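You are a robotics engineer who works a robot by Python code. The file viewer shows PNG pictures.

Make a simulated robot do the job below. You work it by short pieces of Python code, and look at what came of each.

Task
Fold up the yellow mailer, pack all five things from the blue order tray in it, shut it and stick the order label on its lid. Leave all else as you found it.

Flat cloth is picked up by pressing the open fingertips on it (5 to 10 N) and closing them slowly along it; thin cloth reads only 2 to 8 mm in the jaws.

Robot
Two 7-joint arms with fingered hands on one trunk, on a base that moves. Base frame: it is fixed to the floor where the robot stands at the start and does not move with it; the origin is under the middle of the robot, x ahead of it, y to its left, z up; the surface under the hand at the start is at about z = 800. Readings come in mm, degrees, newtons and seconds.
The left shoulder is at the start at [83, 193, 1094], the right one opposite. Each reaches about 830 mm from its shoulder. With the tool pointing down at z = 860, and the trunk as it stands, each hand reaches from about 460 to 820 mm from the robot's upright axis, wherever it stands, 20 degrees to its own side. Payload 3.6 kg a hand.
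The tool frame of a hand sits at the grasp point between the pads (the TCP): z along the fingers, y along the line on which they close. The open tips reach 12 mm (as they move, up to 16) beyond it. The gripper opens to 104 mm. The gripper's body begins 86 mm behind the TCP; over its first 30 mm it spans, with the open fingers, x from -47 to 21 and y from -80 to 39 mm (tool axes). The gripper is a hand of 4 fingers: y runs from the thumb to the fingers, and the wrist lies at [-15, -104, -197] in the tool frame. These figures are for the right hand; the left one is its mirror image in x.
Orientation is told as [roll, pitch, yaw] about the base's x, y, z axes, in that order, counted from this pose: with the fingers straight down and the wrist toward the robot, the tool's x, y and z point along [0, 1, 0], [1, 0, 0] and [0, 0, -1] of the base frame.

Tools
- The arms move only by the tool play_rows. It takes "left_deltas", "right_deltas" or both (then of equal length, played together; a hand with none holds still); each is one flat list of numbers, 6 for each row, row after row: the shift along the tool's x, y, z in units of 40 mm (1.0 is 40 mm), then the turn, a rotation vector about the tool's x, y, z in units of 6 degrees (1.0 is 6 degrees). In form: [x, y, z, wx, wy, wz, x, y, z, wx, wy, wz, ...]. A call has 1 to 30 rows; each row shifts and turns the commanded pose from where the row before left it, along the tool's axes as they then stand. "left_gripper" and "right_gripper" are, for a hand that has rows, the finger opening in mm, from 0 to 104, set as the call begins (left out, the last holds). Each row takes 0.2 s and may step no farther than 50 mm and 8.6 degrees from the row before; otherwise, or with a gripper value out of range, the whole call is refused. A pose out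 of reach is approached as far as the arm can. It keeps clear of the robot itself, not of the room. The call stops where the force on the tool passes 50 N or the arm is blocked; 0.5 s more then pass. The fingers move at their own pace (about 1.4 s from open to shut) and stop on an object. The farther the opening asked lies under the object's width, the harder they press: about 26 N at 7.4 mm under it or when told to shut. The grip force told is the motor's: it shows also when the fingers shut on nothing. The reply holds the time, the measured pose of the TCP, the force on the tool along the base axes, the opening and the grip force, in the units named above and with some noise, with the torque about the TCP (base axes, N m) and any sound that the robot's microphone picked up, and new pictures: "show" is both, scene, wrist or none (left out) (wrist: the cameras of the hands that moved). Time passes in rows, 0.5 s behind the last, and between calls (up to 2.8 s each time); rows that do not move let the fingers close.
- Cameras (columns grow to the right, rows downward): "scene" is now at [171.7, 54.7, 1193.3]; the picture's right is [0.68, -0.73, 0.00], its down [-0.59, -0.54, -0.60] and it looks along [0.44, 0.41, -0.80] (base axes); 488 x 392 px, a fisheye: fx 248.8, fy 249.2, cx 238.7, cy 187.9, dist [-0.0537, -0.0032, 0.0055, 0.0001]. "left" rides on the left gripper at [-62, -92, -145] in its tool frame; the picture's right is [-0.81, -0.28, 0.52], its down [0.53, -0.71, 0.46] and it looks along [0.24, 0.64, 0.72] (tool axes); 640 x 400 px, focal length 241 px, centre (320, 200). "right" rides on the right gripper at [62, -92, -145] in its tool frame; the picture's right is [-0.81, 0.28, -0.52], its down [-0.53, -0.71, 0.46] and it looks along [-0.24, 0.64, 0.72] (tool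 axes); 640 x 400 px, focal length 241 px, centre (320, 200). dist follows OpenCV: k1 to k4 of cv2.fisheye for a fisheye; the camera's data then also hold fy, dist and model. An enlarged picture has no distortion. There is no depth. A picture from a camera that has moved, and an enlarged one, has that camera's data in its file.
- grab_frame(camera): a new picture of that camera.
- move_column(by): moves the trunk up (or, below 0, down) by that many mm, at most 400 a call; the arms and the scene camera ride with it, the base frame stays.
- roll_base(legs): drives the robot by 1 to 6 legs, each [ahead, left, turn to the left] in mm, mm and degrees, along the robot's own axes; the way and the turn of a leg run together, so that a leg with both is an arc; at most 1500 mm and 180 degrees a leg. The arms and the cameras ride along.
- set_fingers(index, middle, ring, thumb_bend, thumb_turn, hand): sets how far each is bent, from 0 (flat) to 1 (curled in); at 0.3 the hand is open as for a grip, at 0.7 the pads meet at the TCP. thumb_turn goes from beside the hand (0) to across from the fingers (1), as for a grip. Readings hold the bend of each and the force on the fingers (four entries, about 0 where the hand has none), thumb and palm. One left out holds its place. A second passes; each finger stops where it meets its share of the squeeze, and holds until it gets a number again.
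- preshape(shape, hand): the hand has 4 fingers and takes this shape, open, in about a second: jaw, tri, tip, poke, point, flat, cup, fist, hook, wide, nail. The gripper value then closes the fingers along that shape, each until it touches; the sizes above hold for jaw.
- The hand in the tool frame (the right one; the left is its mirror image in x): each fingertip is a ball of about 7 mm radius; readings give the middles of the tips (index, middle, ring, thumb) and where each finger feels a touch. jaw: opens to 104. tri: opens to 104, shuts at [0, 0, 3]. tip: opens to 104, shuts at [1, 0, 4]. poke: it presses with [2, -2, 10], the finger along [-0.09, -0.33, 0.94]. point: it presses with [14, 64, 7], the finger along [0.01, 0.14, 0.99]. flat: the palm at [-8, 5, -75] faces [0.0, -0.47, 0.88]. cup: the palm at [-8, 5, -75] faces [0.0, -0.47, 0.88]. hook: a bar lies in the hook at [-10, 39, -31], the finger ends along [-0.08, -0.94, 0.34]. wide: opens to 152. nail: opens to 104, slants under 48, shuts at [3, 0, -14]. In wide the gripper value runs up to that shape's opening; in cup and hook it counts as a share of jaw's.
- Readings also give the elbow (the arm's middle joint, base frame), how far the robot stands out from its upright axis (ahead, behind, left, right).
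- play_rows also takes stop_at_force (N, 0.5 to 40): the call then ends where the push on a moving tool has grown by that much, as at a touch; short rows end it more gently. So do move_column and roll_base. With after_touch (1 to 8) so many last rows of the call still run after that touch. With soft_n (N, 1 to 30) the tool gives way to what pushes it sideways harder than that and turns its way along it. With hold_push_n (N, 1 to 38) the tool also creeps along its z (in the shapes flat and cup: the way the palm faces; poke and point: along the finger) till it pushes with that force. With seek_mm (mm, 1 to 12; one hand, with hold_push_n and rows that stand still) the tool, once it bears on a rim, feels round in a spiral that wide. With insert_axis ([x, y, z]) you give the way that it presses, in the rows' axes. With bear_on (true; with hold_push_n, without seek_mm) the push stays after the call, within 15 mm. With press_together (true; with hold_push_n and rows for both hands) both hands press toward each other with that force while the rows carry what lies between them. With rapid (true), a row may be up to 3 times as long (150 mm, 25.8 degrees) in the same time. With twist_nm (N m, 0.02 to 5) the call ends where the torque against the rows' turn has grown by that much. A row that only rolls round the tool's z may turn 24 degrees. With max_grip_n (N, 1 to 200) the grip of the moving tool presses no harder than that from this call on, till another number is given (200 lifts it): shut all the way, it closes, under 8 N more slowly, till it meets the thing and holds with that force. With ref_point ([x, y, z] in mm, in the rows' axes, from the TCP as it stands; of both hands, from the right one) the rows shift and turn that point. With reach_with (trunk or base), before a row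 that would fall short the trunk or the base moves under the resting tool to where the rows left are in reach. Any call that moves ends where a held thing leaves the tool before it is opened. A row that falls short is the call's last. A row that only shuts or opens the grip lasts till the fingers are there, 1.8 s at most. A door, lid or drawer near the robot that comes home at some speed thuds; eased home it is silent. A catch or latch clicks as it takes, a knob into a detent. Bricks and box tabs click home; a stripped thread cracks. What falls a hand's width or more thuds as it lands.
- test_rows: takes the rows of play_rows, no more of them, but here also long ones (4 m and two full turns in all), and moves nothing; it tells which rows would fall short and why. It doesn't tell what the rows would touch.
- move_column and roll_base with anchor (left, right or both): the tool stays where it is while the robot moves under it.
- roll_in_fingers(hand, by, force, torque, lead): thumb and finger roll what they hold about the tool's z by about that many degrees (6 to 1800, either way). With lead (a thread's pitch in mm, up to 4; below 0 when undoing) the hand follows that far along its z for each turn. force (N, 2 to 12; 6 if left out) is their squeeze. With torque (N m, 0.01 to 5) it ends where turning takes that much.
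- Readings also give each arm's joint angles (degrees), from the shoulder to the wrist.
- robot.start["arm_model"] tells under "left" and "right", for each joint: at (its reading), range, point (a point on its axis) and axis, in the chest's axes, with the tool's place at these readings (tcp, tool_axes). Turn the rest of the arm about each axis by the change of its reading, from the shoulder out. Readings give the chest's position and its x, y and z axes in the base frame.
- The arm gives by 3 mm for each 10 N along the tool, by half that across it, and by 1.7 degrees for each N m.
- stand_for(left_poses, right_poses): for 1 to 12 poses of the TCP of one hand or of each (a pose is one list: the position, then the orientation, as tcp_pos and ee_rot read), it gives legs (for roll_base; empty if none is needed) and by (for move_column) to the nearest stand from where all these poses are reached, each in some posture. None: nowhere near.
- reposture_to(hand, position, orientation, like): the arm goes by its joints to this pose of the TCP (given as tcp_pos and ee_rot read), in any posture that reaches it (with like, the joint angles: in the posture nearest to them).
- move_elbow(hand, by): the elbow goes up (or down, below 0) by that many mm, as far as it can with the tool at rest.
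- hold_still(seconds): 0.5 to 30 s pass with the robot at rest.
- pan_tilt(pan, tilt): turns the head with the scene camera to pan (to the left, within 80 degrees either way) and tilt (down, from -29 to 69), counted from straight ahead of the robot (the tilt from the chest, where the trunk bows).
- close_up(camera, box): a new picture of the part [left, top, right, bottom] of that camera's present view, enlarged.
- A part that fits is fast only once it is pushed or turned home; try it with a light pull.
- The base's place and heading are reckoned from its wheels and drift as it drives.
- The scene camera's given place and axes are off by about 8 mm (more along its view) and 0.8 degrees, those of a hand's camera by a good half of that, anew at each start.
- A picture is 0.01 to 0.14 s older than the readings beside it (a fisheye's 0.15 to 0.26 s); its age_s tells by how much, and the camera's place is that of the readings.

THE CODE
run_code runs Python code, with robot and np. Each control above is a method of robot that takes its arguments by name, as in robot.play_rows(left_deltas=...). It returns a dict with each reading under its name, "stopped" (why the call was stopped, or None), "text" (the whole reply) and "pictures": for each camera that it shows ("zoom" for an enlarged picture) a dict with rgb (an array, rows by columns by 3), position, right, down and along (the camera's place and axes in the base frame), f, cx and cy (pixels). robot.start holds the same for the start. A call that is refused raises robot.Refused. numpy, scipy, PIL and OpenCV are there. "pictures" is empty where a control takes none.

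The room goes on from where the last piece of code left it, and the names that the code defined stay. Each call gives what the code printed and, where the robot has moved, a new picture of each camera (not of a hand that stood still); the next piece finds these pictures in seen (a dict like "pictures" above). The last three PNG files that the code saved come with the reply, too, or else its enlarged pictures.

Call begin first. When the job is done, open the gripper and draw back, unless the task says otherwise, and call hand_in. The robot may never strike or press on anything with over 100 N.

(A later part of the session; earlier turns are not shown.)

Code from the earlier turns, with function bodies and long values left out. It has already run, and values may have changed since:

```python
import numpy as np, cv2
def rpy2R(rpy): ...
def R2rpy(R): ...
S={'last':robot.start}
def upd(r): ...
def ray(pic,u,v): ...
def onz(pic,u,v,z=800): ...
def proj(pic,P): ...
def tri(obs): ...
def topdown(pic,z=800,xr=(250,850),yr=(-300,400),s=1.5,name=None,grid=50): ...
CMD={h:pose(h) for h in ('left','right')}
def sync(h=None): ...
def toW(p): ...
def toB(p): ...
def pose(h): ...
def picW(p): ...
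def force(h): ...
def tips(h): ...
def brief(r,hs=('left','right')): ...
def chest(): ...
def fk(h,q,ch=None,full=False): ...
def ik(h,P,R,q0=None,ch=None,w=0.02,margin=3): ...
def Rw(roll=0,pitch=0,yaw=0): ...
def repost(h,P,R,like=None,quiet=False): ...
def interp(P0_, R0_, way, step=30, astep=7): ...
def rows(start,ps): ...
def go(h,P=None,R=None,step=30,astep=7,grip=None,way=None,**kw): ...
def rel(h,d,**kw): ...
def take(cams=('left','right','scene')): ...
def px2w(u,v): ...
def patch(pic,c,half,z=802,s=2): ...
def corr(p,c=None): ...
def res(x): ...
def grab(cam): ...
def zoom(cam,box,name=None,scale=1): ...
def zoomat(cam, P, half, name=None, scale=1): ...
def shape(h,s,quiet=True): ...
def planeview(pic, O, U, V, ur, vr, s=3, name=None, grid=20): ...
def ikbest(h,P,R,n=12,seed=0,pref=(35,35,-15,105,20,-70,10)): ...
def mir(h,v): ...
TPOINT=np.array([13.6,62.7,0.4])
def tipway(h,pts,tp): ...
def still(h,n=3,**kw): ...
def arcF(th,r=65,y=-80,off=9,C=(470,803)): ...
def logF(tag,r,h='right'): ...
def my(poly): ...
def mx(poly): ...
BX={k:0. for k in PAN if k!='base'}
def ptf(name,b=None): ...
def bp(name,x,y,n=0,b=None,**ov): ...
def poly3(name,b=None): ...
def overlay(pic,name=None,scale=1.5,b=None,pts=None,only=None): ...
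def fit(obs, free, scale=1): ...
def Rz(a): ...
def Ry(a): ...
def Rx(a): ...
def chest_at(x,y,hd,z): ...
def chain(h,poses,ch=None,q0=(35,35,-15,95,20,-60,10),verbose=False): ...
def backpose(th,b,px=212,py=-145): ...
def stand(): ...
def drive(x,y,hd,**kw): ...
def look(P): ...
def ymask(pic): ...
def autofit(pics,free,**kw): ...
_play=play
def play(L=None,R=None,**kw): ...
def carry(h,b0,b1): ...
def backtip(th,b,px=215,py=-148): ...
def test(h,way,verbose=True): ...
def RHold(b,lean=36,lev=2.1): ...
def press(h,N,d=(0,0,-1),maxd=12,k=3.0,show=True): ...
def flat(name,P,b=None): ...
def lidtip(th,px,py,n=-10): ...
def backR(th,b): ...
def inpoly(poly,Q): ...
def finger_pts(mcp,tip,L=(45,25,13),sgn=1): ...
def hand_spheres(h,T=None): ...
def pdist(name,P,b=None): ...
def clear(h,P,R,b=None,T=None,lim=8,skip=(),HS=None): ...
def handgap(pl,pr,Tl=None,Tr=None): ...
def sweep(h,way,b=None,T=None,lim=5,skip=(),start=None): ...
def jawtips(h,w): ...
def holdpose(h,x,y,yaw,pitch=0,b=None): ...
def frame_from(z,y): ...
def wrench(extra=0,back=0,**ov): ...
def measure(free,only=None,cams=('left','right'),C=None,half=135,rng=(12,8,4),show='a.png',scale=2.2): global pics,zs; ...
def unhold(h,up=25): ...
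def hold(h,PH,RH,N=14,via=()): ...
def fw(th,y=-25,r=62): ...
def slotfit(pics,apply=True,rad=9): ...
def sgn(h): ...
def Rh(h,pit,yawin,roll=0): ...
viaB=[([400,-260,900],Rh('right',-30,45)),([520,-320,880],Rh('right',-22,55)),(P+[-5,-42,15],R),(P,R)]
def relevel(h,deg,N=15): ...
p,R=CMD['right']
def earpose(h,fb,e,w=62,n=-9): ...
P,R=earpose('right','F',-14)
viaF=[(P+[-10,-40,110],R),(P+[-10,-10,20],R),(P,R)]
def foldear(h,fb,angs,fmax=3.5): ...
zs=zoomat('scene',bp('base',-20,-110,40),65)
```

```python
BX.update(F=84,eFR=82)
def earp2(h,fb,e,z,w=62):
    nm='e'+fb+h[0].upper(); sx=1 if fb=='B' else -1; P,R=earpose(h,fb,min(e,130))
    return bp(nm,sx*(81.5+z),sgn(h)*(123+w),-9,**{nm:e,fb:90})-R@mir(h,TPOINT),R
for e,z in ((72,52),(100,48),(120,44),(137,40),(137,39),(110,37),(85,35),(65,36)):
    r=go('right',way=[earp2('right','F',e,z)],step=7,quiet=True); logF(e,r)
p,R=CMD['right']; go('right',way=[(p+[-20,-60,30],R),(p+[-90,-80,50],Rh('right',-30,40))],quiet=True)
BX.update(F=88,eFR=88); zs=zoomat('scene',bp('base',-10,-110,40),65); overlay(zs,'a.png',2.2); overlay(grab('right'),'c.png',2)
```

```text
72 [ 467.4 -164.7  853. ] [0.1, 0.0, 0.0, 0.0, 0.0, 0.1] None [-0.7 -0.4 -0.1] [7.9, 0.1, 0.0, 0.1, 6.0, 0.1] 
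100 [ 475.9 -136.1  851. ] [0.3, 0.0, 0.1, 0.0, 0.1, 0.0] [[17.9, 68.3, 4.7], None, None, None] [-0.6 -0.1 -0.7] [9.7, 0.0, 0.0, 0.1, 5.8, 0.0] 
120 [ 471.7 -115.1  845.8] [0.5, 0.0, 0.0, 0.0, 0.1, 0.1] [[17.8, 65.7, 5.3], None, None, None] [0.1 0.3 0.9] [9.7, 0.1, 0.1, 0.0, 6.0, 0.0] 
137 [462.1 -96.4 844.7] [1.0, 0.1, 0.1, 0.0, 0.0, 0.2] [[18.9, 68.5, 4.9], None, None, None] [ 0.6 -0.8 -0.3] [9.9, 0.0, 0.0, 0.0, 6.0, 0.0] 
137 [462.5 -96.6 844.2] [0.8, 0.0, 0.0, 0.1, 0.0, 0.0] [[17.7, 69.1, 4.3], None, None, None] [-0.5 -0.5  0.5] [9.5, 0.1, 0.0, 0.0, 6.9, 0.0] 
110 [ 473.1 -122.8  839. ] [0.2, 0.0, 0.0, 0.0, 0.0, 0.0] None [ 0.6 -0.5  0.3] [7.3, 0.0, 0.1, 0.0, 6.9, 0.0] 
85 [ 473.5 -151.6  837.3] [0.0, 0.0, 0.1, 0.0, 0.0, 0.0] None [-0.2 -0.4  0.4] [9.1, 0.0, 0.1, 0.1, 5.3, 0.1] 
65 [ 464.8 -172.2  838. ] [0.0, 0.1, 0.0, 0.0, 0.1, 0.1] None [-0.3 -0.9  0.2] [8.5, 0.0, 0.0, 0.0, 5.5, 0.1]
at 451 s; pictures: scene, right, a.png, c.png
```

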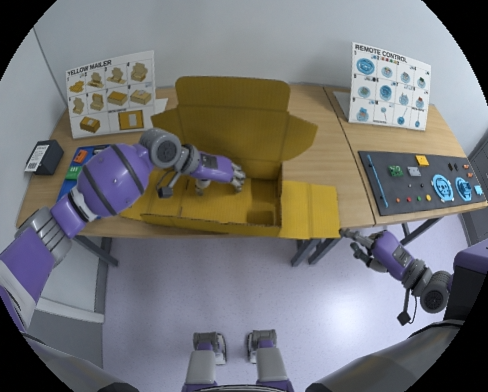

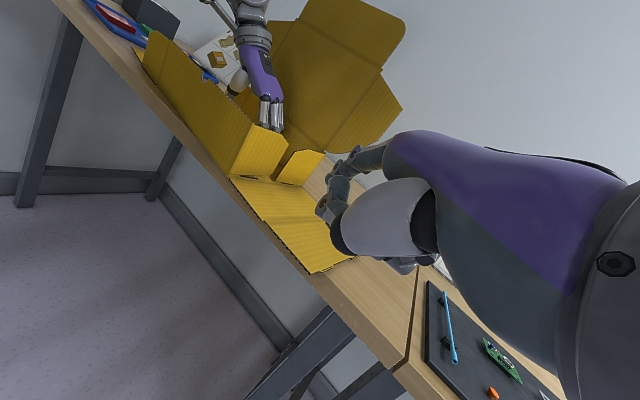

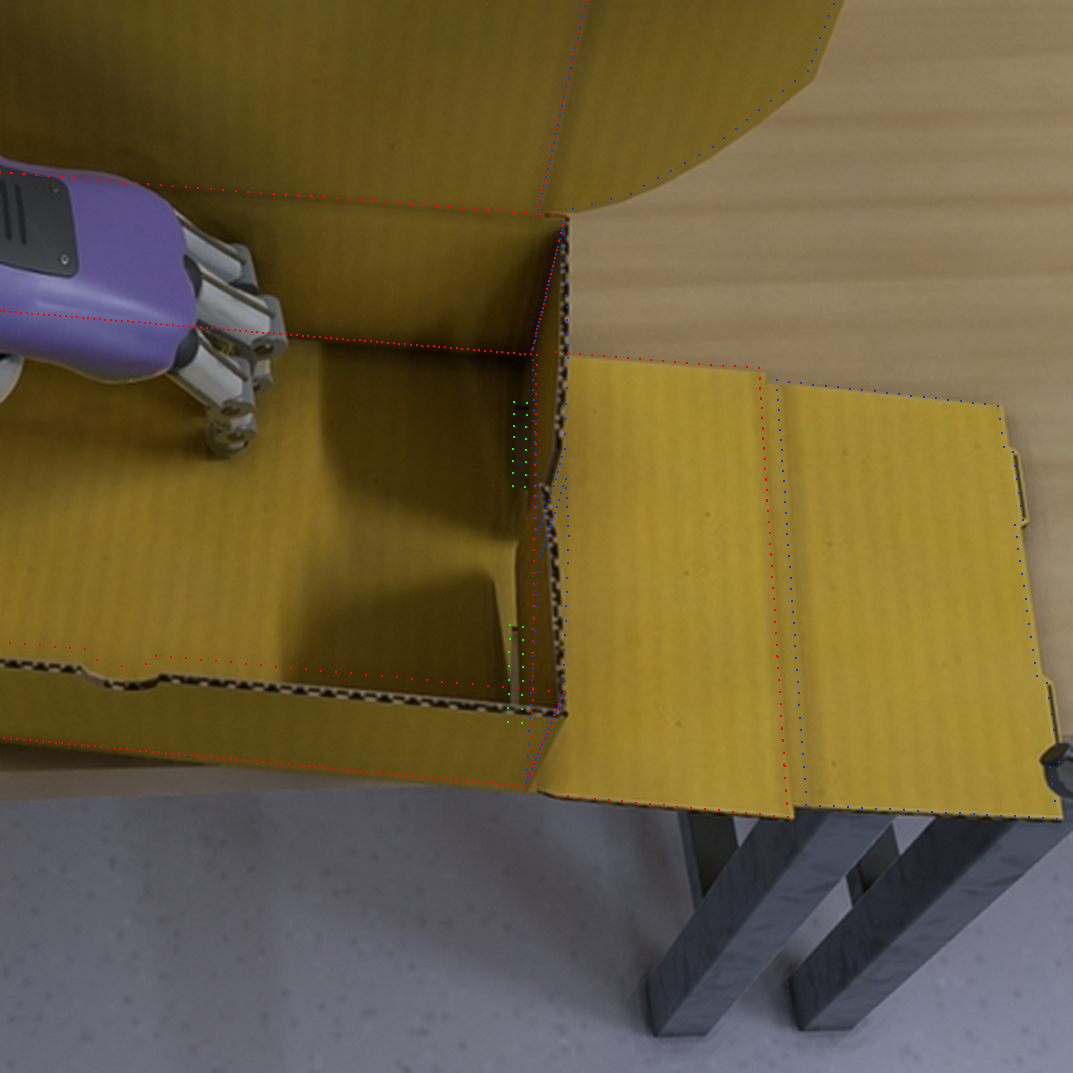

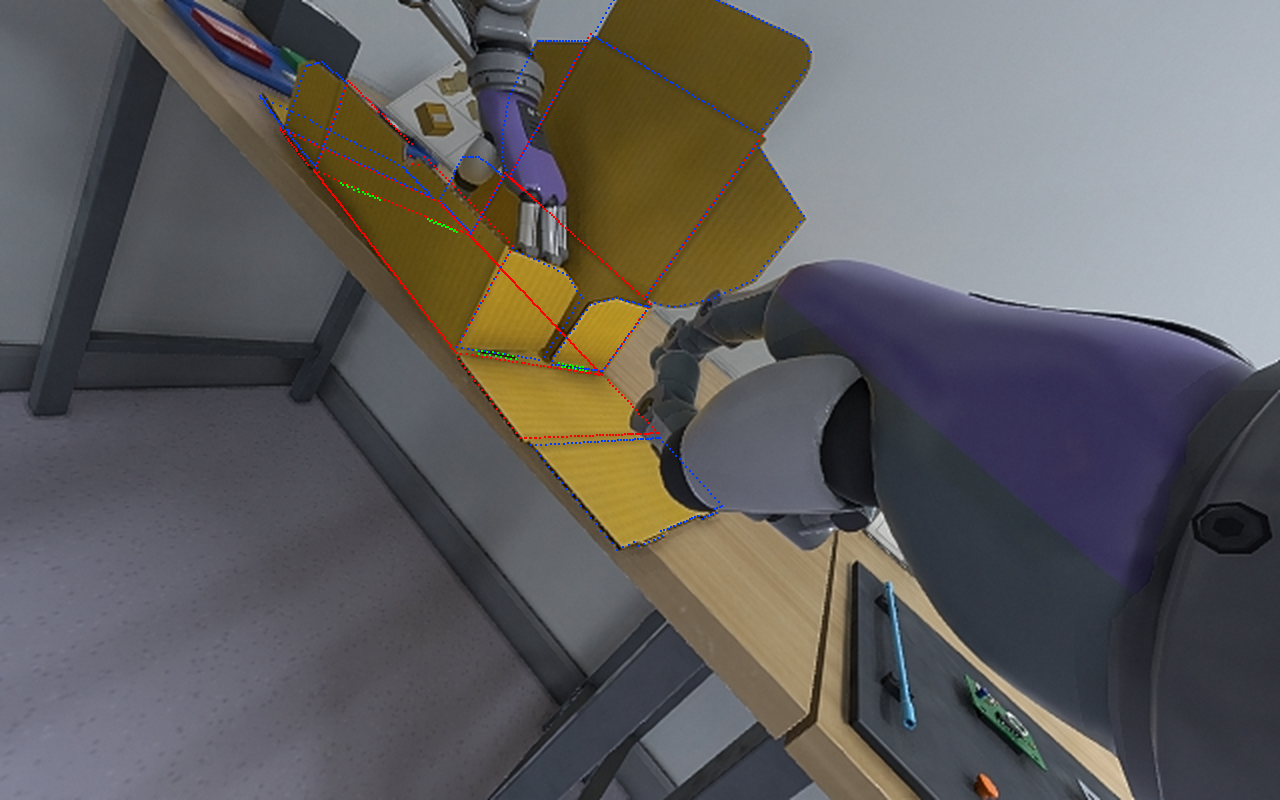

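```python
BX.update(F=84,eFR=93)
P,R=fw(70,y=-85)
via=[(P+[-15,-60,30],R),(P,R)]
if sweep('right',via) and test('right',via):
    go('right',way=via,quiet=True)
    for t in (86,91,95,88,72):
        r=go('right',way=[fw(t,y=-85)],step=4,quiet=True); logF(t,r)
BX['F']=88
Rn=Rh('right',0,20); tp=lambda x,y,z:(bp('base',x,y,z)-Rn@TPOINT,Rn)
via=[(CMD['right'][0]+[0,-30,60],None),tp(-25,-100,130),tp(-22,-102,55)]
print(sweep('right',via),test('right',via),handgap(CMD['left'],via[-1]))
zs=zoomat('scene',bp('base',-10,-110,40),65); overlay(zs,'a.png',2.2)
```

```text
every row is in reach
  (resync right by 2.5 mm 0.5 deg)
86 [400.8 -96.2 862.7] [0.4, 0.1, 0.0, 0.0, 0.1, 0.1] [[9.3, 67.8, 5.6], None, None, None] [-0.4  0.9  0.3] [10.1, 0.1, 0.2, 0.1, 4.2, 0.1] 
91 [405.8 -97.1 862.7] [0.7, 0.0, 0.0, 0.1, 0.0, 0.1] [[10.5, 69.9, 4.3], None, None, None] [-0.4 -0.1  0.3] [7.1, 0.1, 0.1, 0.0, 8.1, 0.0] 
95 [405.5 -95.4 863.4] [4.6, 0.0, 0.0, 0.0, 0.0, 0.0] [[11.1, 67.3, 5.9], None, None, None] [-4.6 -0.4  0.9] [9.8, 0.0, 0.1, 0.0, 6.1, 0.1] 
88 [404.  -97.2 863.7] [0.2, 0.0, 0.1, 0.0, 0.0, 0.1] None [0.2 0.4 0.2] [7.5, 0.0, 0.0, 0.1, 6.7, 0.0] 
72 [384.  -97.3 855.8] [0.2, 0.1, 0.0, 0.0, 0.0, 0.0] None [0.2 0.4 0.5] [8.4, 0.0, 0.0, 0.0, 5.7, 0.0] 
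   ! [ 418. -148.  858.] eFR/th2 2, eFR/th3 2, F/th2 2, F/th3 5
right hand would fall short: row 2, 3 (row 2: joint 4 at its end (1 is at the shoulder); short by 56.0 mm and 28.0 degrees; another posture of the arm reaches the last pose; with reach_with the robot looks for a place from which the rows are in reach)
False False (83, 'idx1', 'idx3')
at 460 s; pictures: scene, right, a.png
```

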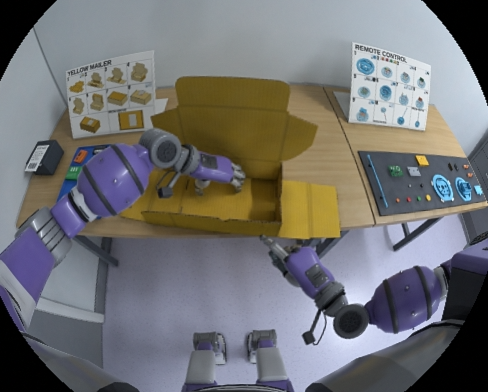

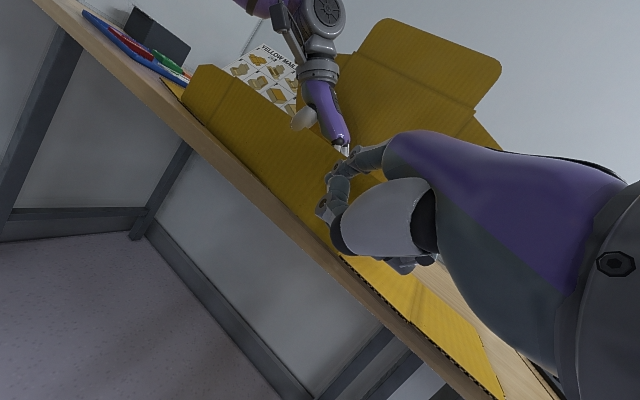

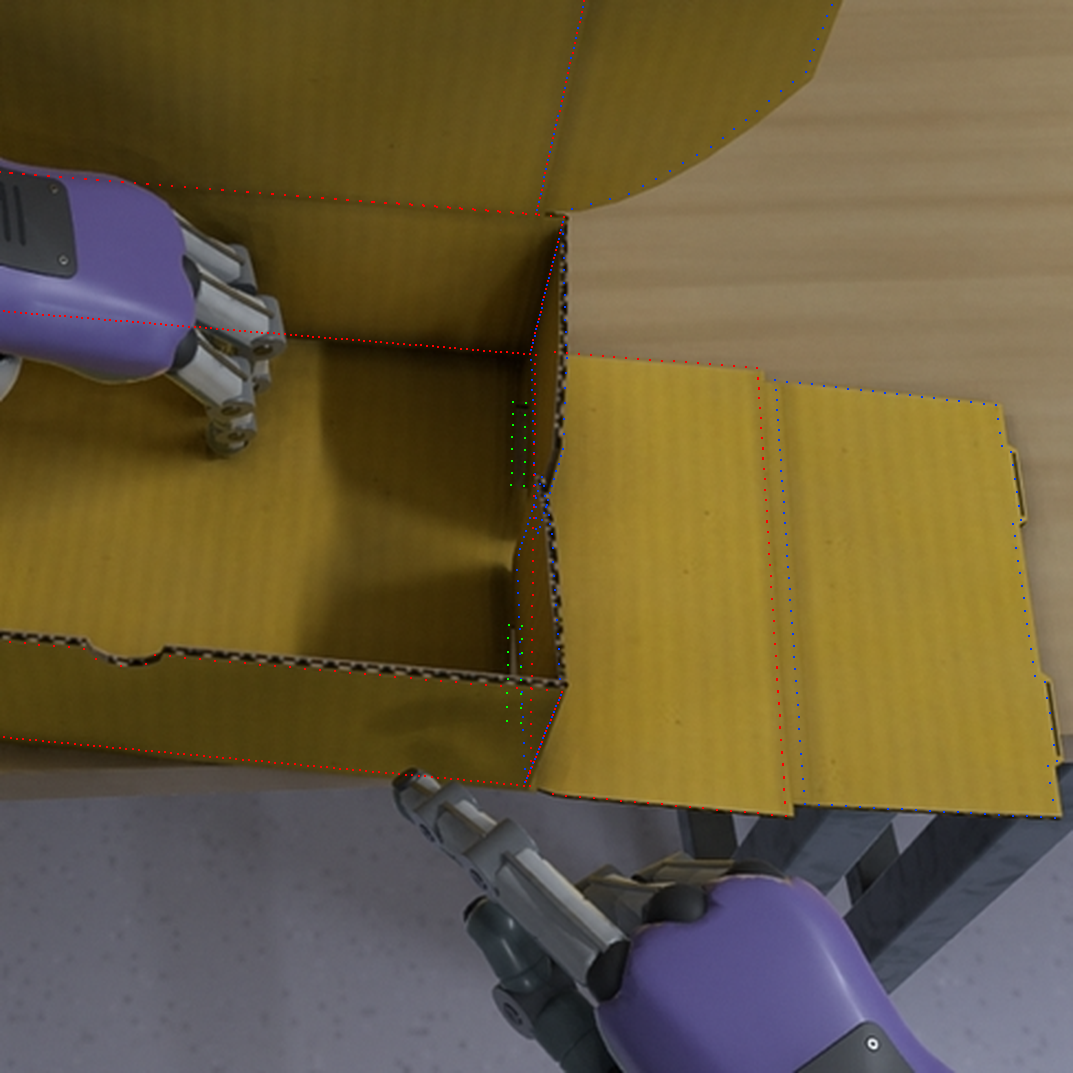

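```python
BX.update(F=88.5,eFR=94.5)
Rn=Rh('right',10,72); tp=lambda x,y,z:(bp('base',x,y,z)-Rn@TPOINT,Rn)
via=[(CMD['right'][0]+[0,-110,50],Rh('right',-25,50)),tp(-30,-190,125),tp(-30,-100,110),tp(-30,-103,60)]
if sweep('right',via,lim=3) and test('right',via+[tp(-30,-125,60)]):
    go('right',way=via,quiet=True,step=20)
    for y in (-112,-117,-121,-108):
        r=go('right',way=[tp(-30,y,60)],step=3,quiet=True); logF(y,r)
    go('right',way=[tp(-30,-105,110),tp(-30,-200,125)],quiet=True)
BX['eFR']=89
zs=zoomat('scene',bp('base',-10,-110,40),65); overlay(zs,'a.png',2.2)
```

```text
every row is in reach
-112 [ 463.9 -126.8  861.1] [0.1, 0.0, 0.0, 0.1, 0.0, 0.0] None [ 0.2 -0.6  0.3] [8.5, 0.1, 0.1, 0.0, 6.5, 0.0] 
-117 [ 463.6 -129.7  861.8] [0.1, 0.0, 0.0, 0.0, 0.0, 0.0] None [-1.2  0.6  0.3] [8.6, 0.0, 0.0, 0.1, 5.8, 0.0] 
-121 [ 464.2 -132.5  860.6] [0.1, 0.0, 0.1, 0.0, 0.1, 0.0] None [-0.4  1.5  0.6] [8.2, 0.0, 0.0, 0.0, 6.3, 0.0] 
-108 [ 464.6 -120.   860.8] [0.0, 0.1, 0.0, 0.1, 0.0, 0.0] None [-0.1  0.1  0.2] [9.1, 0.0, 0.1, 0.1, 5.6, 0.1]
at 472 s; pictures: scene, right, a.png
```

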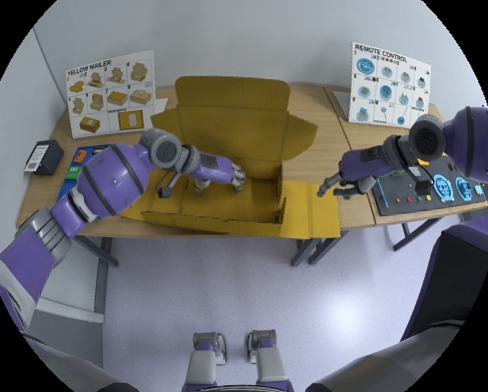

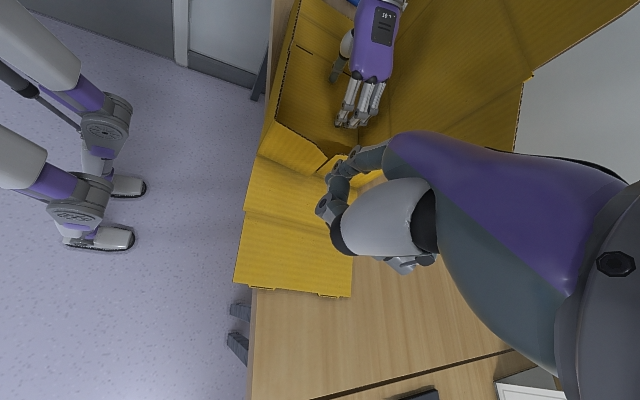

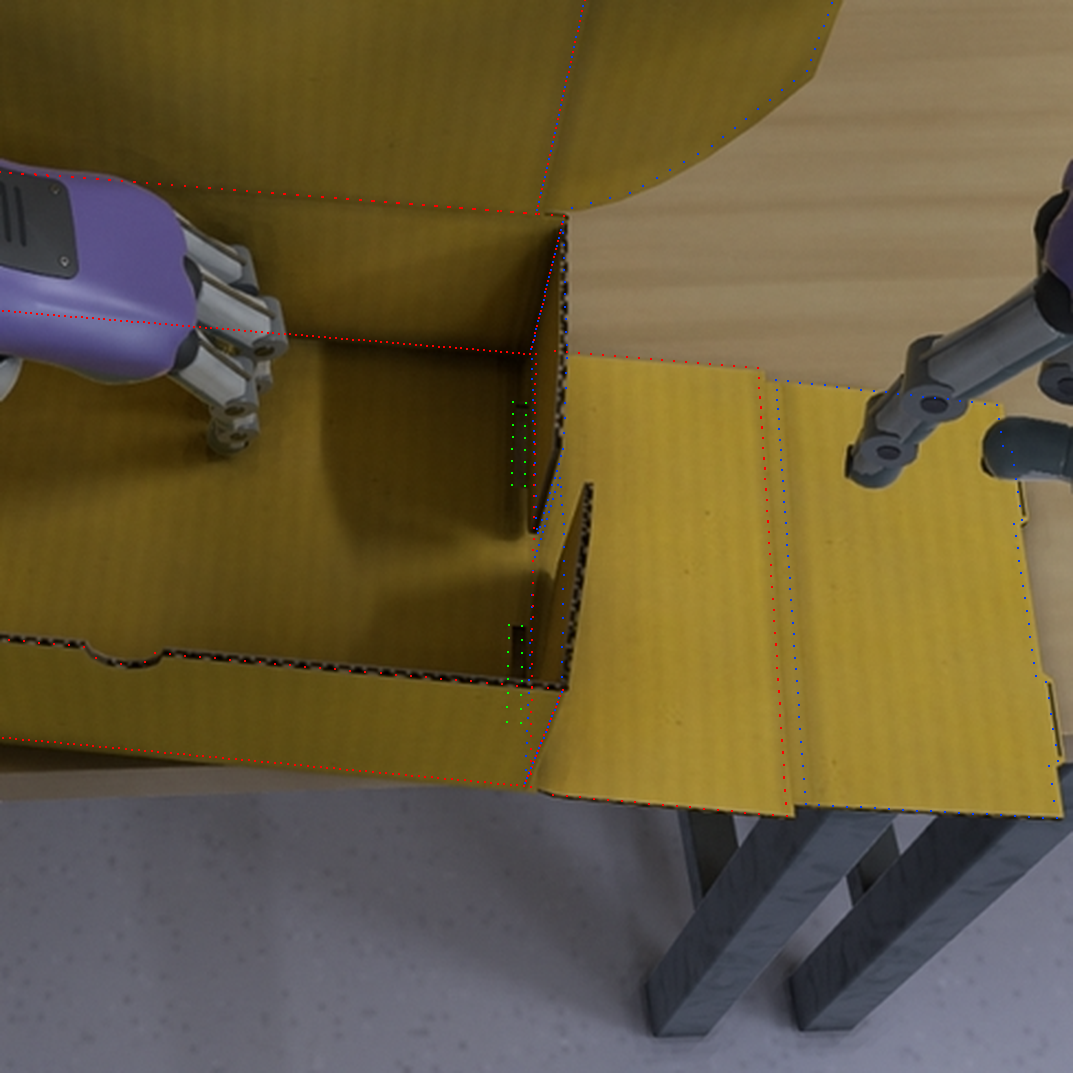

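```python
BX['eFR']=81
via=[earp2('right','F',62,50)]
P,R=via[0]; via=[(P+[0,-30,50],R)]+via
if sweep('right',via,lim=3) and test('right',via):
    go('right',way=via,quiet=True,step=20)
    for e,z in ((85,46),(100,42),(85,40),(65,40)):
        r=go('right',way=[earp2('right','F',e,z)],step=5,quiet=True); logF(e,r)
BX['eFR']=89
zs=zoomat('scene',bp('base',-10,-110,40),65); overlay(zs,'a.png',2.2)
```

```text
right hand would fall short: row 1, 2 (row 1: joint 1 at its end (1 is at the shoulder); short by 8.0 mm and 4.0 degrees; another posture of the arm reaches the last pose; with reach_with the robot looks for a place from which the rows are in reach)
at 472 s; pictures: scene, a.png
```

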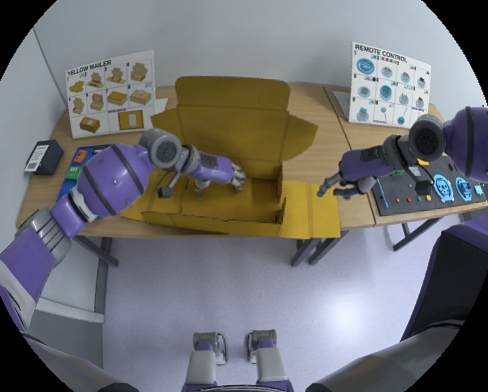

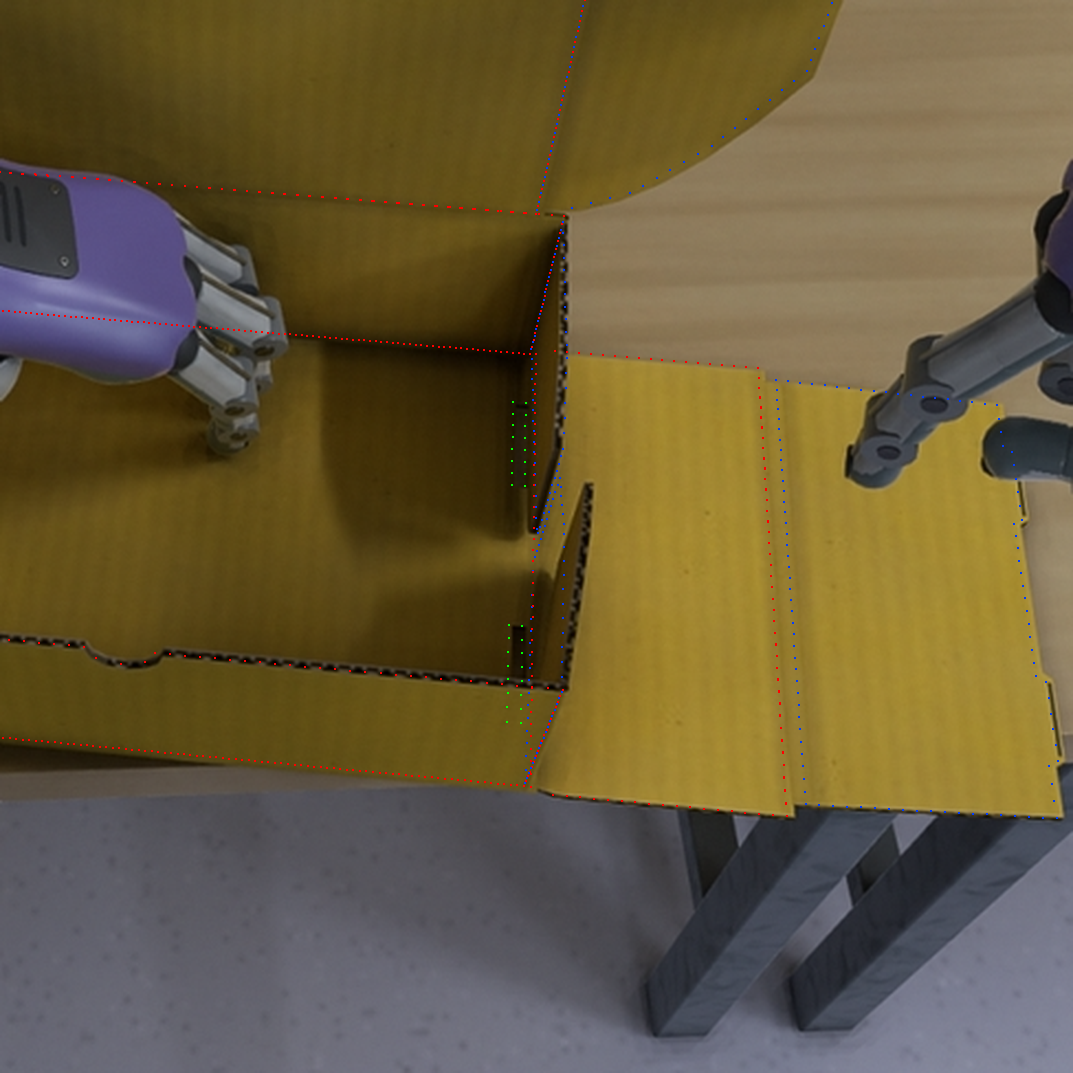

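```python
print(S['last']['right_joint angles'],toW(S['last']['right_elbow']))
r=upd(robot.move_elbow(hand='right',by=-150)); brief(r,('right',)); print(toW(r['right_elbow']))
BX['eFR']=81
if sweep('right',via,lim=3) and test('right',via):
    go('right',way=via,quiet=True,step=20)
    for e,z in ((85,46),(100,42),(85,40),(65,40)):
        r=go('right',way=[earp2('right','F',e,z)],step=5,quiet=True); logF(e,r)
    BX['eFR']=89
zs=zoomat('scene',bp('base',-10,-110,40),65); overlay(zs,'a.png',2.2); print(S['last']['right_joint angles'],toW(S['last']['right_elbow']))
```

```text
[-27.9, 111.2, 17.5, 122.3, 101.2, -30.5, -29.2] [ 281.4 -519.1 1312.9]
R p=[ 456.  -275.8  936.5] rpy=[-0.   9.9 70.7] F=[-0.5 -0.3  0.1] T=[0.01, 0.01, 0.02] w=95.9 gf=0.0 ff=[0.0, 0.0, 0.0, 0.0, 0.1, 0.0] q=[-62 100  59 122  92 -46 -26]
  >> left_still pressing with: 15
  >> left_touch: [[-10.7, 50.6, 11.2], -, -, [-3.7, -54.3, 11.2]]
  >> right hand out of reach, approached as far as the arm can: row 1
[ 254.7 -534.6 1248.7]
right hand would fall short: row 1, 2 (row 1: joint 1 at its end (1 is at the shoulder); short by 8.0 mm and 4.0 degrees; another posture of the arm reaches the last pose; with reach_with the robot looks for a place from which the rows are in reach)
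[-61.8, 99.7, 59.4, 122.2, 91.5, -45.7, -26.2] [ 254.7 -534.6 1248.7]
at 474 s; pictures: scene, a.png
```

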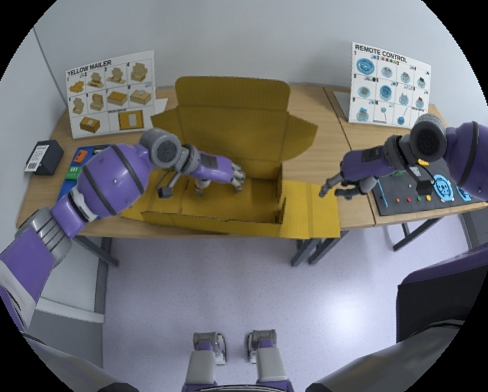

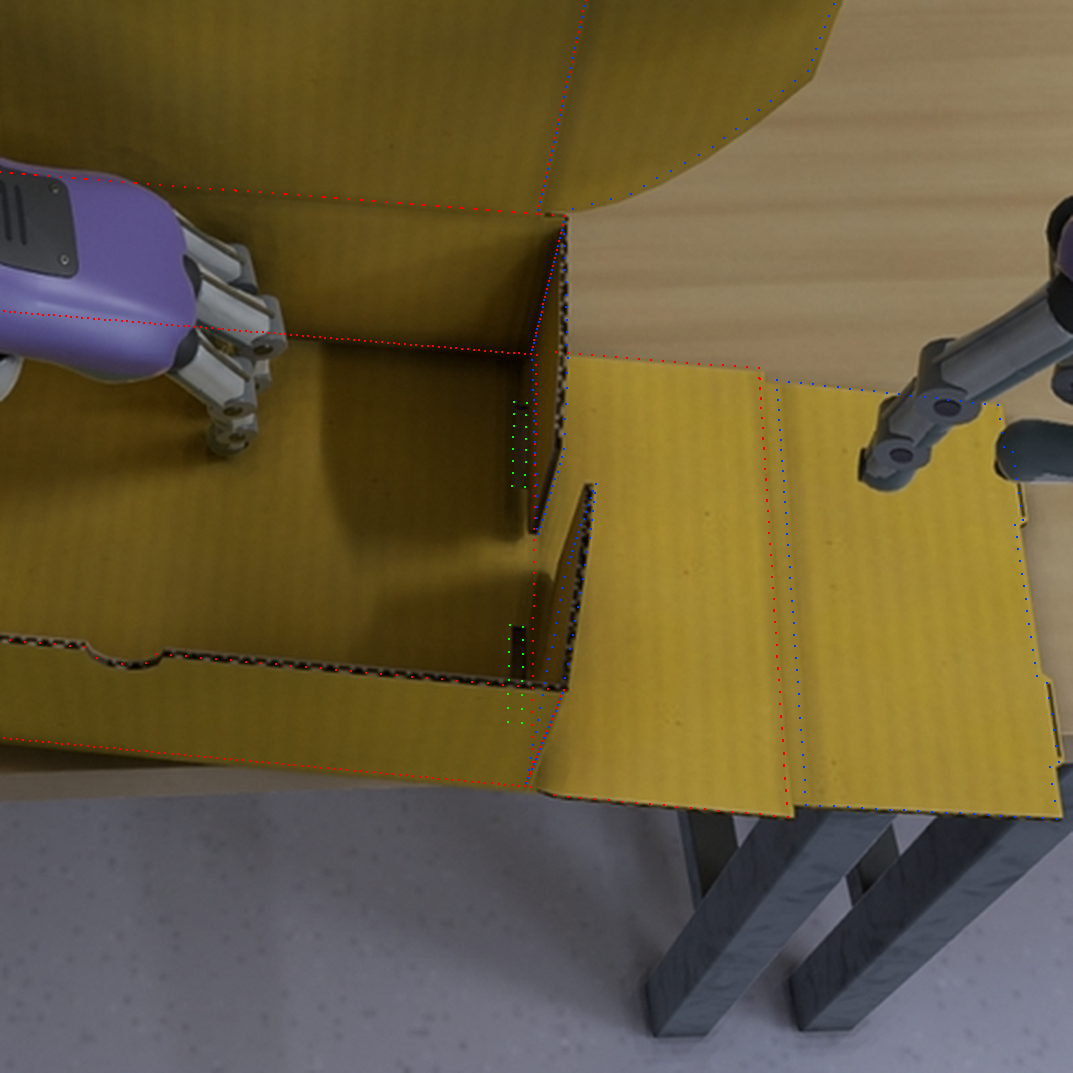

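```python
def jpath(h,q1,n=12):
    q0=np.array(S['last'][h+'_joint angles']); return [fk(h,q0+(np.array(q1)-q0)*s) for s in np.linspace(0,1,n)]
def repost2(h,P,R,pref=(20,40,0,115,50,-60,0),lim=15):
    q,e,er=ikbest(h,P,R,n=4,pref=pref); print('target q',q,round(e,1)); HS=hand_spheres(h); bad=e>2
    for p,r in jpath(h,q):
        c=clear(h,p,r,lim=lim,HS=HS)
        if c: print('  !',p,c); bad=True
    ps=np.array([p for p,r in jpath(h,q)]); print('path box',ps.min(0),ps.max(0))
    if bad: print('NOT MOVED'); return False
    repost(h,np.array(P,float),R,like=q); return True
sync('right'); go('right',CMD['right'][0]+[0,-70,40],quiet=True)
if repost2('right',[470,-330,950],Rh('right',-15,50)):
    if sweep('right',via,lim=3) and test('right',via):
        go('right',way=via,quiet=True,step=20)
        for e,z in ((85,46),(100,42),(85,40),(65,40)):
            r=go('right',way=[earp2('right','F',e,z)],step=5,quiet=True); logF(e,r)
        BX['eFR']=89
zs=zoomat('scene',bp('base',-10,-110,40),65); overlay(zs,'a.png',2.2); print(S['last']['right_joint angles'],toW(S['last']['right_elbow']))
```

```text
target q [ -0.9  38.5  31.4 120.5  81.7 -72.9 -41.7] 0.0
path box [ 442.4 -408.9  950. ] [ 470.  -330.   982.4]
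R p=[ 469.2 -331.3  950.9] rpy=[  0.  -15.2  49.1] F=[-0.2 -0.3  0.2] T=[0.02, -0.03, 0.02] w=95.9 gf=0.1 ff=[0.0, 0.0, 0.1, 0.0, 0.1, 0.0] q=[ -2  40  31 120  83 -71 -42]
  >> left_still pressing with: 15
  >> left_touch: [[-9.8, 52.0, 11.0], -, -, [-4.2, -54.4, 9.8]]
every row is in reach
85 [ 474.5 -149.4  848.9] [0.1, 0.2, 0.0, 0.0, 0.0, 0.0] None [-1.   0.   0.1] [8.5, 0.0, 0.0, 0.0, 6.0, 0.1] 
100 [ 474.4 -135.   844.5] [0.2, 0.0, 0.0, 0.0, 0.1, 0.0] None [-0.  -0.1 -0.7] [7.3, 0.0, 0.1, 0.0, 7.2, 0.1] 
85 [ 473.4 -151.7  842. ] [0.0, 0.0, 0.0, 0.0, 0.0, 0.1] None [ 0.  -0.3  0.1] [8.2, 0.1, 0.0, 0.1, 7.2, 0.1] 
65 [ 463.9 -171.2  842.9] [0.0, 0.1, 0.0, 0.0, 0.0, 0.0] None [-0.  -0.1  0.6] [9.1, 0.1, 0.0, 0.0, 6.3, 0.0] 
[-1.3, 25.8, 11.9, 110.8, 77.4, -60.9, -64.4] [  83.7 -398.1  981.3]
at 485 s; pictures: scene, right, a.png
```

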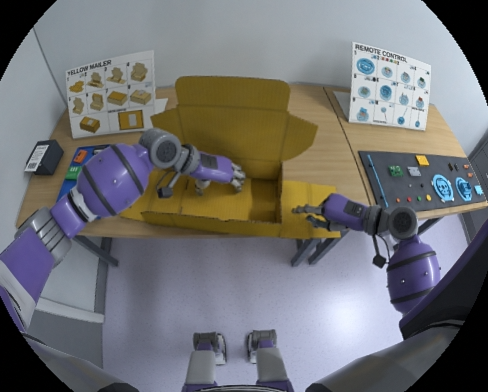

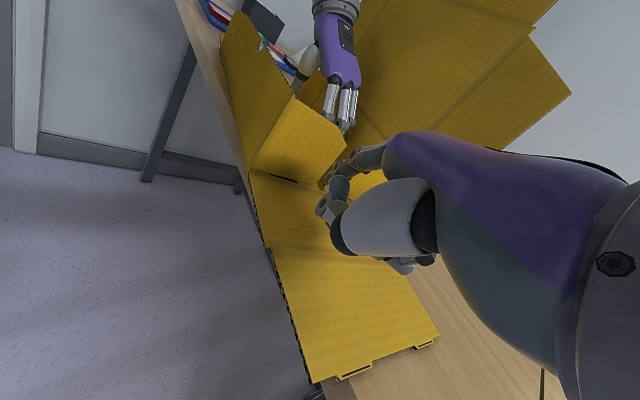

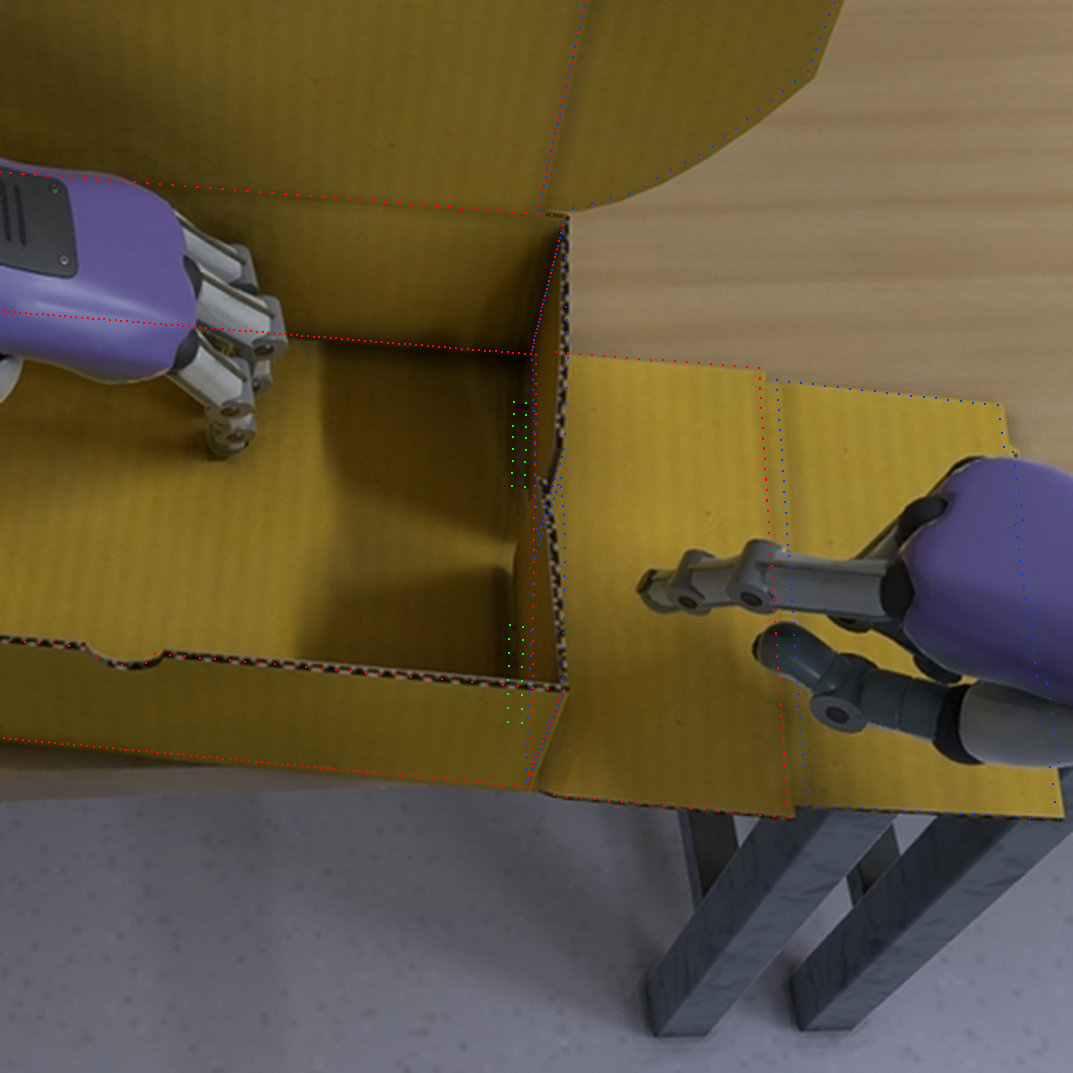

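```python
BX['eFR']=94
via=[(CMD['right'][0]+[0,-20,50],None),tp(-30,-170,120),tp(-30,-100,110),tp(-30,-103,60)]
if sweep('right',via,lim=3) and test('right',via+[tp(-30,-125,60)]):
    go('right',way=via,quiet=True,step=20)
    for y in (-113.3,-106):
        r=go('right',way=[tp(-30,y,60)],step=3,quiet=True); logF(y,r)
    go('right',way=[tp(-30,-104,110),tp(-30,-200,125)],quiet=True)
BX['eFR']=89
zs=zoomat('scene',bp('base',-10,-110,40),65); overlay(zs,'a.png',2.2); print(S['last']['right_joint angles'],toW(S['last']['right_elbow']))
```

```text
every row is in reach
-113.3 [ 464.5 -126.2  862.9] [0.1, 0.0, 0.0, 0.1, 0.0, 0.0] None [0.6 0.1 0.3] [9.1, 0.1, 0.0, 0.0, 4.9, 0.1] 
-106 [ 464.7 -119.8  863.7] [0.0, 0.0, 0.0, 0.0, 0.1, 0.0] None [-0.6  0.4  0.1] [7.2, 0.0, 0.1, 0.1, 6.5, 0.0] 
[23.2, 49.9, -0.3, 122.0, 72.0, -90.9, -33.4] [ 211.3 -478.6 1052.1]
at 492 s; pictures: scene, right, a.png
```

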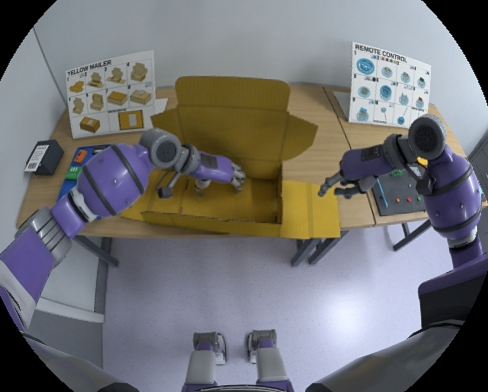

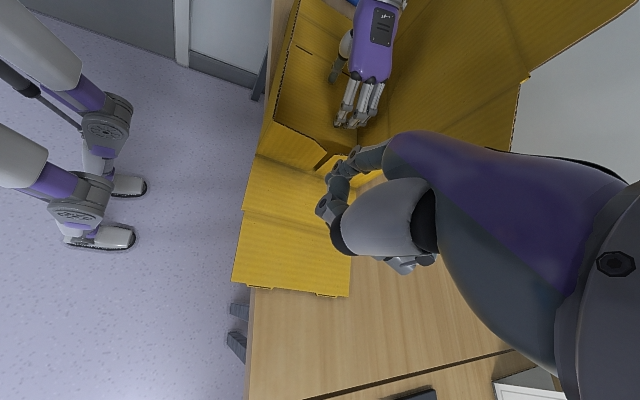

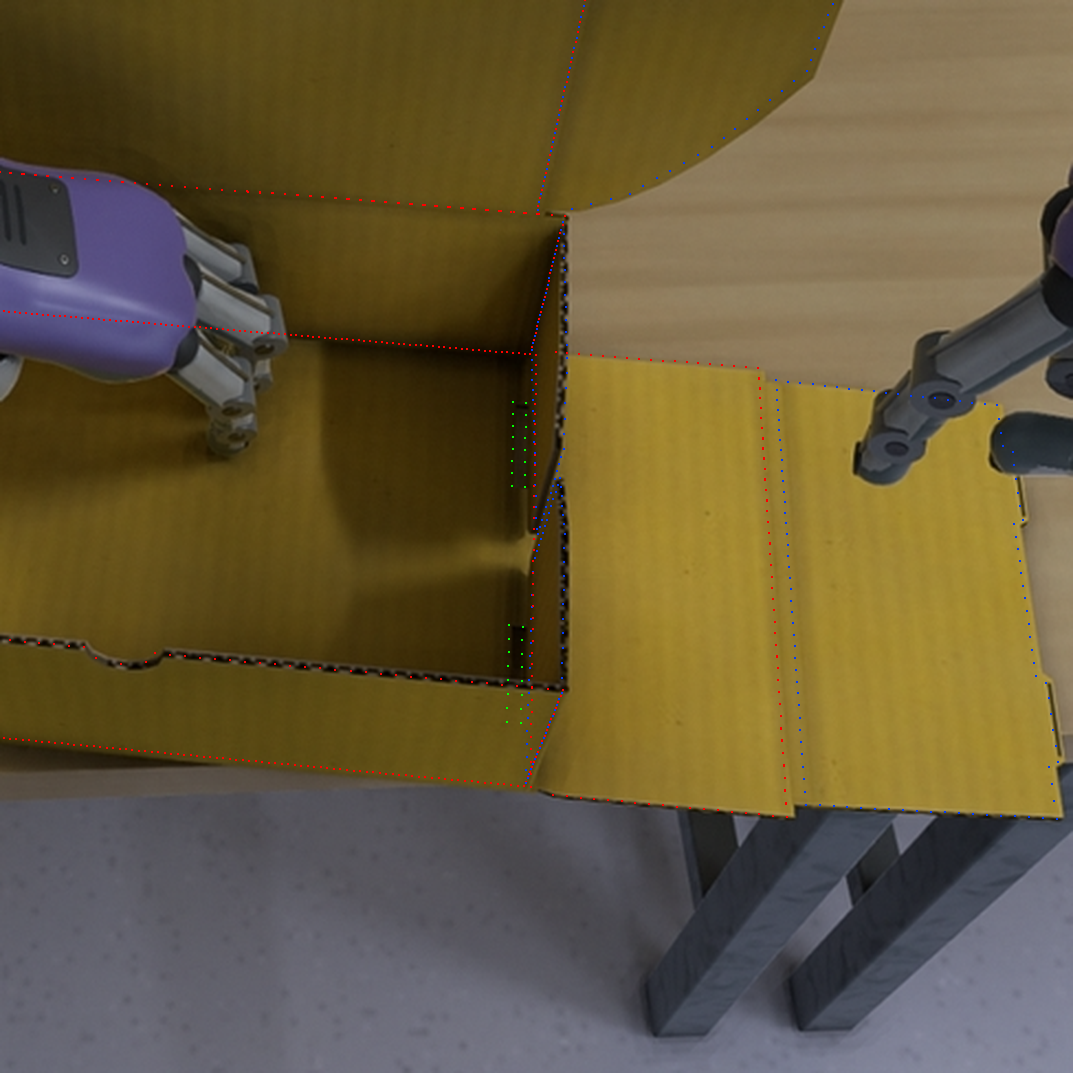

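```python
BX.update(eFR=90,eBR=89)
e1=onz(zs,(100+.5)/2.2,(797+.5)/2.2,801); pr=grab('right'); e2=onz(pr,251,330,801); e3=onz(pr,252,295,801)
for e in (e1,e2,e3): print(e, e[0]-(391+(165-e[1])*0.112))
print(bp('iR',-78,-240))
def sidepose(h,th,r=115,x=None,n=-9):
    s='s'+h[0].upper(); x=np.interp(th,[0,12,40],[-68,-66,-52]) if x is None else x
    R=Rh(h,np.interp(th,[0,30,90],[-55,-50,-35]),np.interp(th,[0,30,90],[12,20,38])); return bp(s,x,sgn(h)*(125+r),n,**{s:th})-R@mir(h,TPOINT),R
for t in (0,10,25,45,65,85):
    P,R=sidepose('right',t); print(t,clear('right',P,R,b=dict(BX,sR=t),lim=8),handgap(CMD['left'],(P,R)))
P,R=sidepose('right',-5)
viaS=[([400,-330,930],Rh('right',-25,40)),(P+[-50,-20,50],R),(P+[-35,0,0],R),(P,R)]
sweep('right',viaS,lim=3); test('right',viaS+[sidepose('right',t) for t in (10,30,60,88)])
```

```text
[399.5  -3.5 801. ] -10.413142722522764
[ 450.7 -345.8  801. ] 2.466534345015134
[ 445.  -311.5  801. ] 0.6683930977658292
[ 415.  -251.6  802.3]
0 iR/idx2 -7, iR/idx3 -7, table/idx3 6 (230, 'idx2', 'idx3')
10 iR/idx2 -7, iR/idx3 -7 (227, 'idx2', 'idx3')
25 iR/idx2 -7, iR/idx3 -6, iR/idx1 4 (217, 'idx1', 'idx3')
45 iR/idx2 -4, iR/idx1 -3, iR/idx3 -3 (197, 'idx1', 'idx3')
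65 iR/idx2 1, iR/idx3 1, iR/idx1 5 (175, 'idx1', 'idx3')
85 iR/idx3 1, iR/idx2 5 (146, 'palm', 'idx3')
   ! [ 392. -271.  732.] iR/idx2 3, iR/idx3 3
right hand would fall short: row 2 (row 2: the arm would meet the robot's body; short by 52.0 mm and 13.0 degrees; another posture of the arm reaches the last pose; with reach_with the robot looks for a place from which the rows are in reach)
at 492 s; pictures: scene
```

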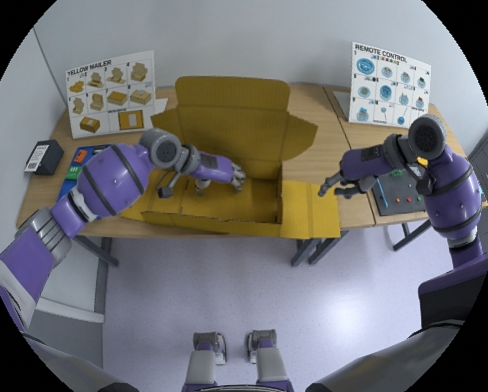

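```python
def sidepose(h,th,r=112,x=None,n=None):
    s='s'+h[0].upper(); x=np.interp(th,[0,12,40],[-68,-66,-45]) if x is None else x; n=np.interp(th,[0,45,65],[-16,-14,-9]) if n is None else n
    R=Rh(h,np.interp(th,[0,30,90],[-52,-50,-32]),np.interp(th,[0,30,90],[42,42,50])); return bp(s,x,sgn(h)*(125+r),n,**{s:th})-R@mir(h,TPOINT),R
for t in (0,10,25,45,65,85):
    P,R=sidepose('right',t); print(t,clear('right',P,R,b=dict(BX,sR=t),lim=8))
P,R=sidepose('right',-4)
viaS=[([410,-360,930],Rh('right',-25,50)),(P+[-40,-50,60],R),(P+[-32,-25,0],R),(P,R)]
if sweep('right',viaS,lim=2) and test('right',viaS+[sidepose('right',t) for t in (10,30,60,88)]):
    go('right',way=viaS[:3],quiet=True,step=20); go('right',way=viaS[3:],quiet=True,step=6)
    for t in (3,10,20,32,45):
        r=go('right',way=[sidepose('right',t)],step=7,quiet=True); logF(t,r)
        if max(r['right_finger forces'])>5 or r['stopped']: break
    BX.update(sR=t-5,pR=5,iR=5); zs=zoomat('scene',bp('base',-10,-130,40),80); overlay(zs,'a.png',2.2); overlay(grab('right'),'c.png',2)
```

```text
0 iR/idx2 -3, iR/idx3 -1, iR/idx1 5, table/idx3 6
10 iR/idx2 -2, iR/idx3 0, iR/idx1 3, table/idx3 6
25 iR/idx1 -1, iR/idx2 -1, iR/idx3 2
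45 iR/idx2 4, iR/idx3 4, iR/idx1 6
65 iR/idx3 1, iR/idx2 2
85 iR/idx3 1, iR/idx2 5
every row is in reach
3 [ 423.7 -249.8  791.4] [0.6, 0.1, 0.0, 0.0, 0.0, 0.1] [[12.1, 66.9, -22.2], None, None, None] [-1.1 -0.4  0.3] [8.8, 0.0, 0.1, 0.0, 5.8, 0.0] 
10 [ 426.5 -250.2  805.6] [0.6, 0.1, 0.0, 0.0, 0.1, 0.1] [[13.3, 67.0, -20.7], None, None, None] [-0.1  0.3 -0.4] [8.6, 0.0, 0.0, 0.1, 6.2, 0.0] 
20 [ 432.7 -248.1  825.3] [1.0, 0.0, 0.1, 0.1, 0.1, 0.0] [[15.8, 64.1, -28.3], None, None, None] [-0.1 -0.2 -0.9] [9.0, 0.0, 0.0, 0.1, 6.1, 0.0] 
32 [ 441.  -240.2  848.1] [1.2, 0.0, 0.0, 0.1, 0.0, 0.1] [[17.0, 67.4, -18.9], None, None, None] [-0.1 -0.6 -2.1] [8.1, 0.0, 0.1, 0.1, 6.6, 0.0] 
45 [ 448.  -224.8  871.9] [1.2, 0.1, 0.1, 0.1, 0.0, 0.0] [[19.2, 68.8, -3.1], None, None, None] [-0.7 -1.3 -1.3] [9.2, 0.0, 0.1, 0.1, 5.5, 0.1]
at 504 s; pictures: scene, right, a.png, c.png
```

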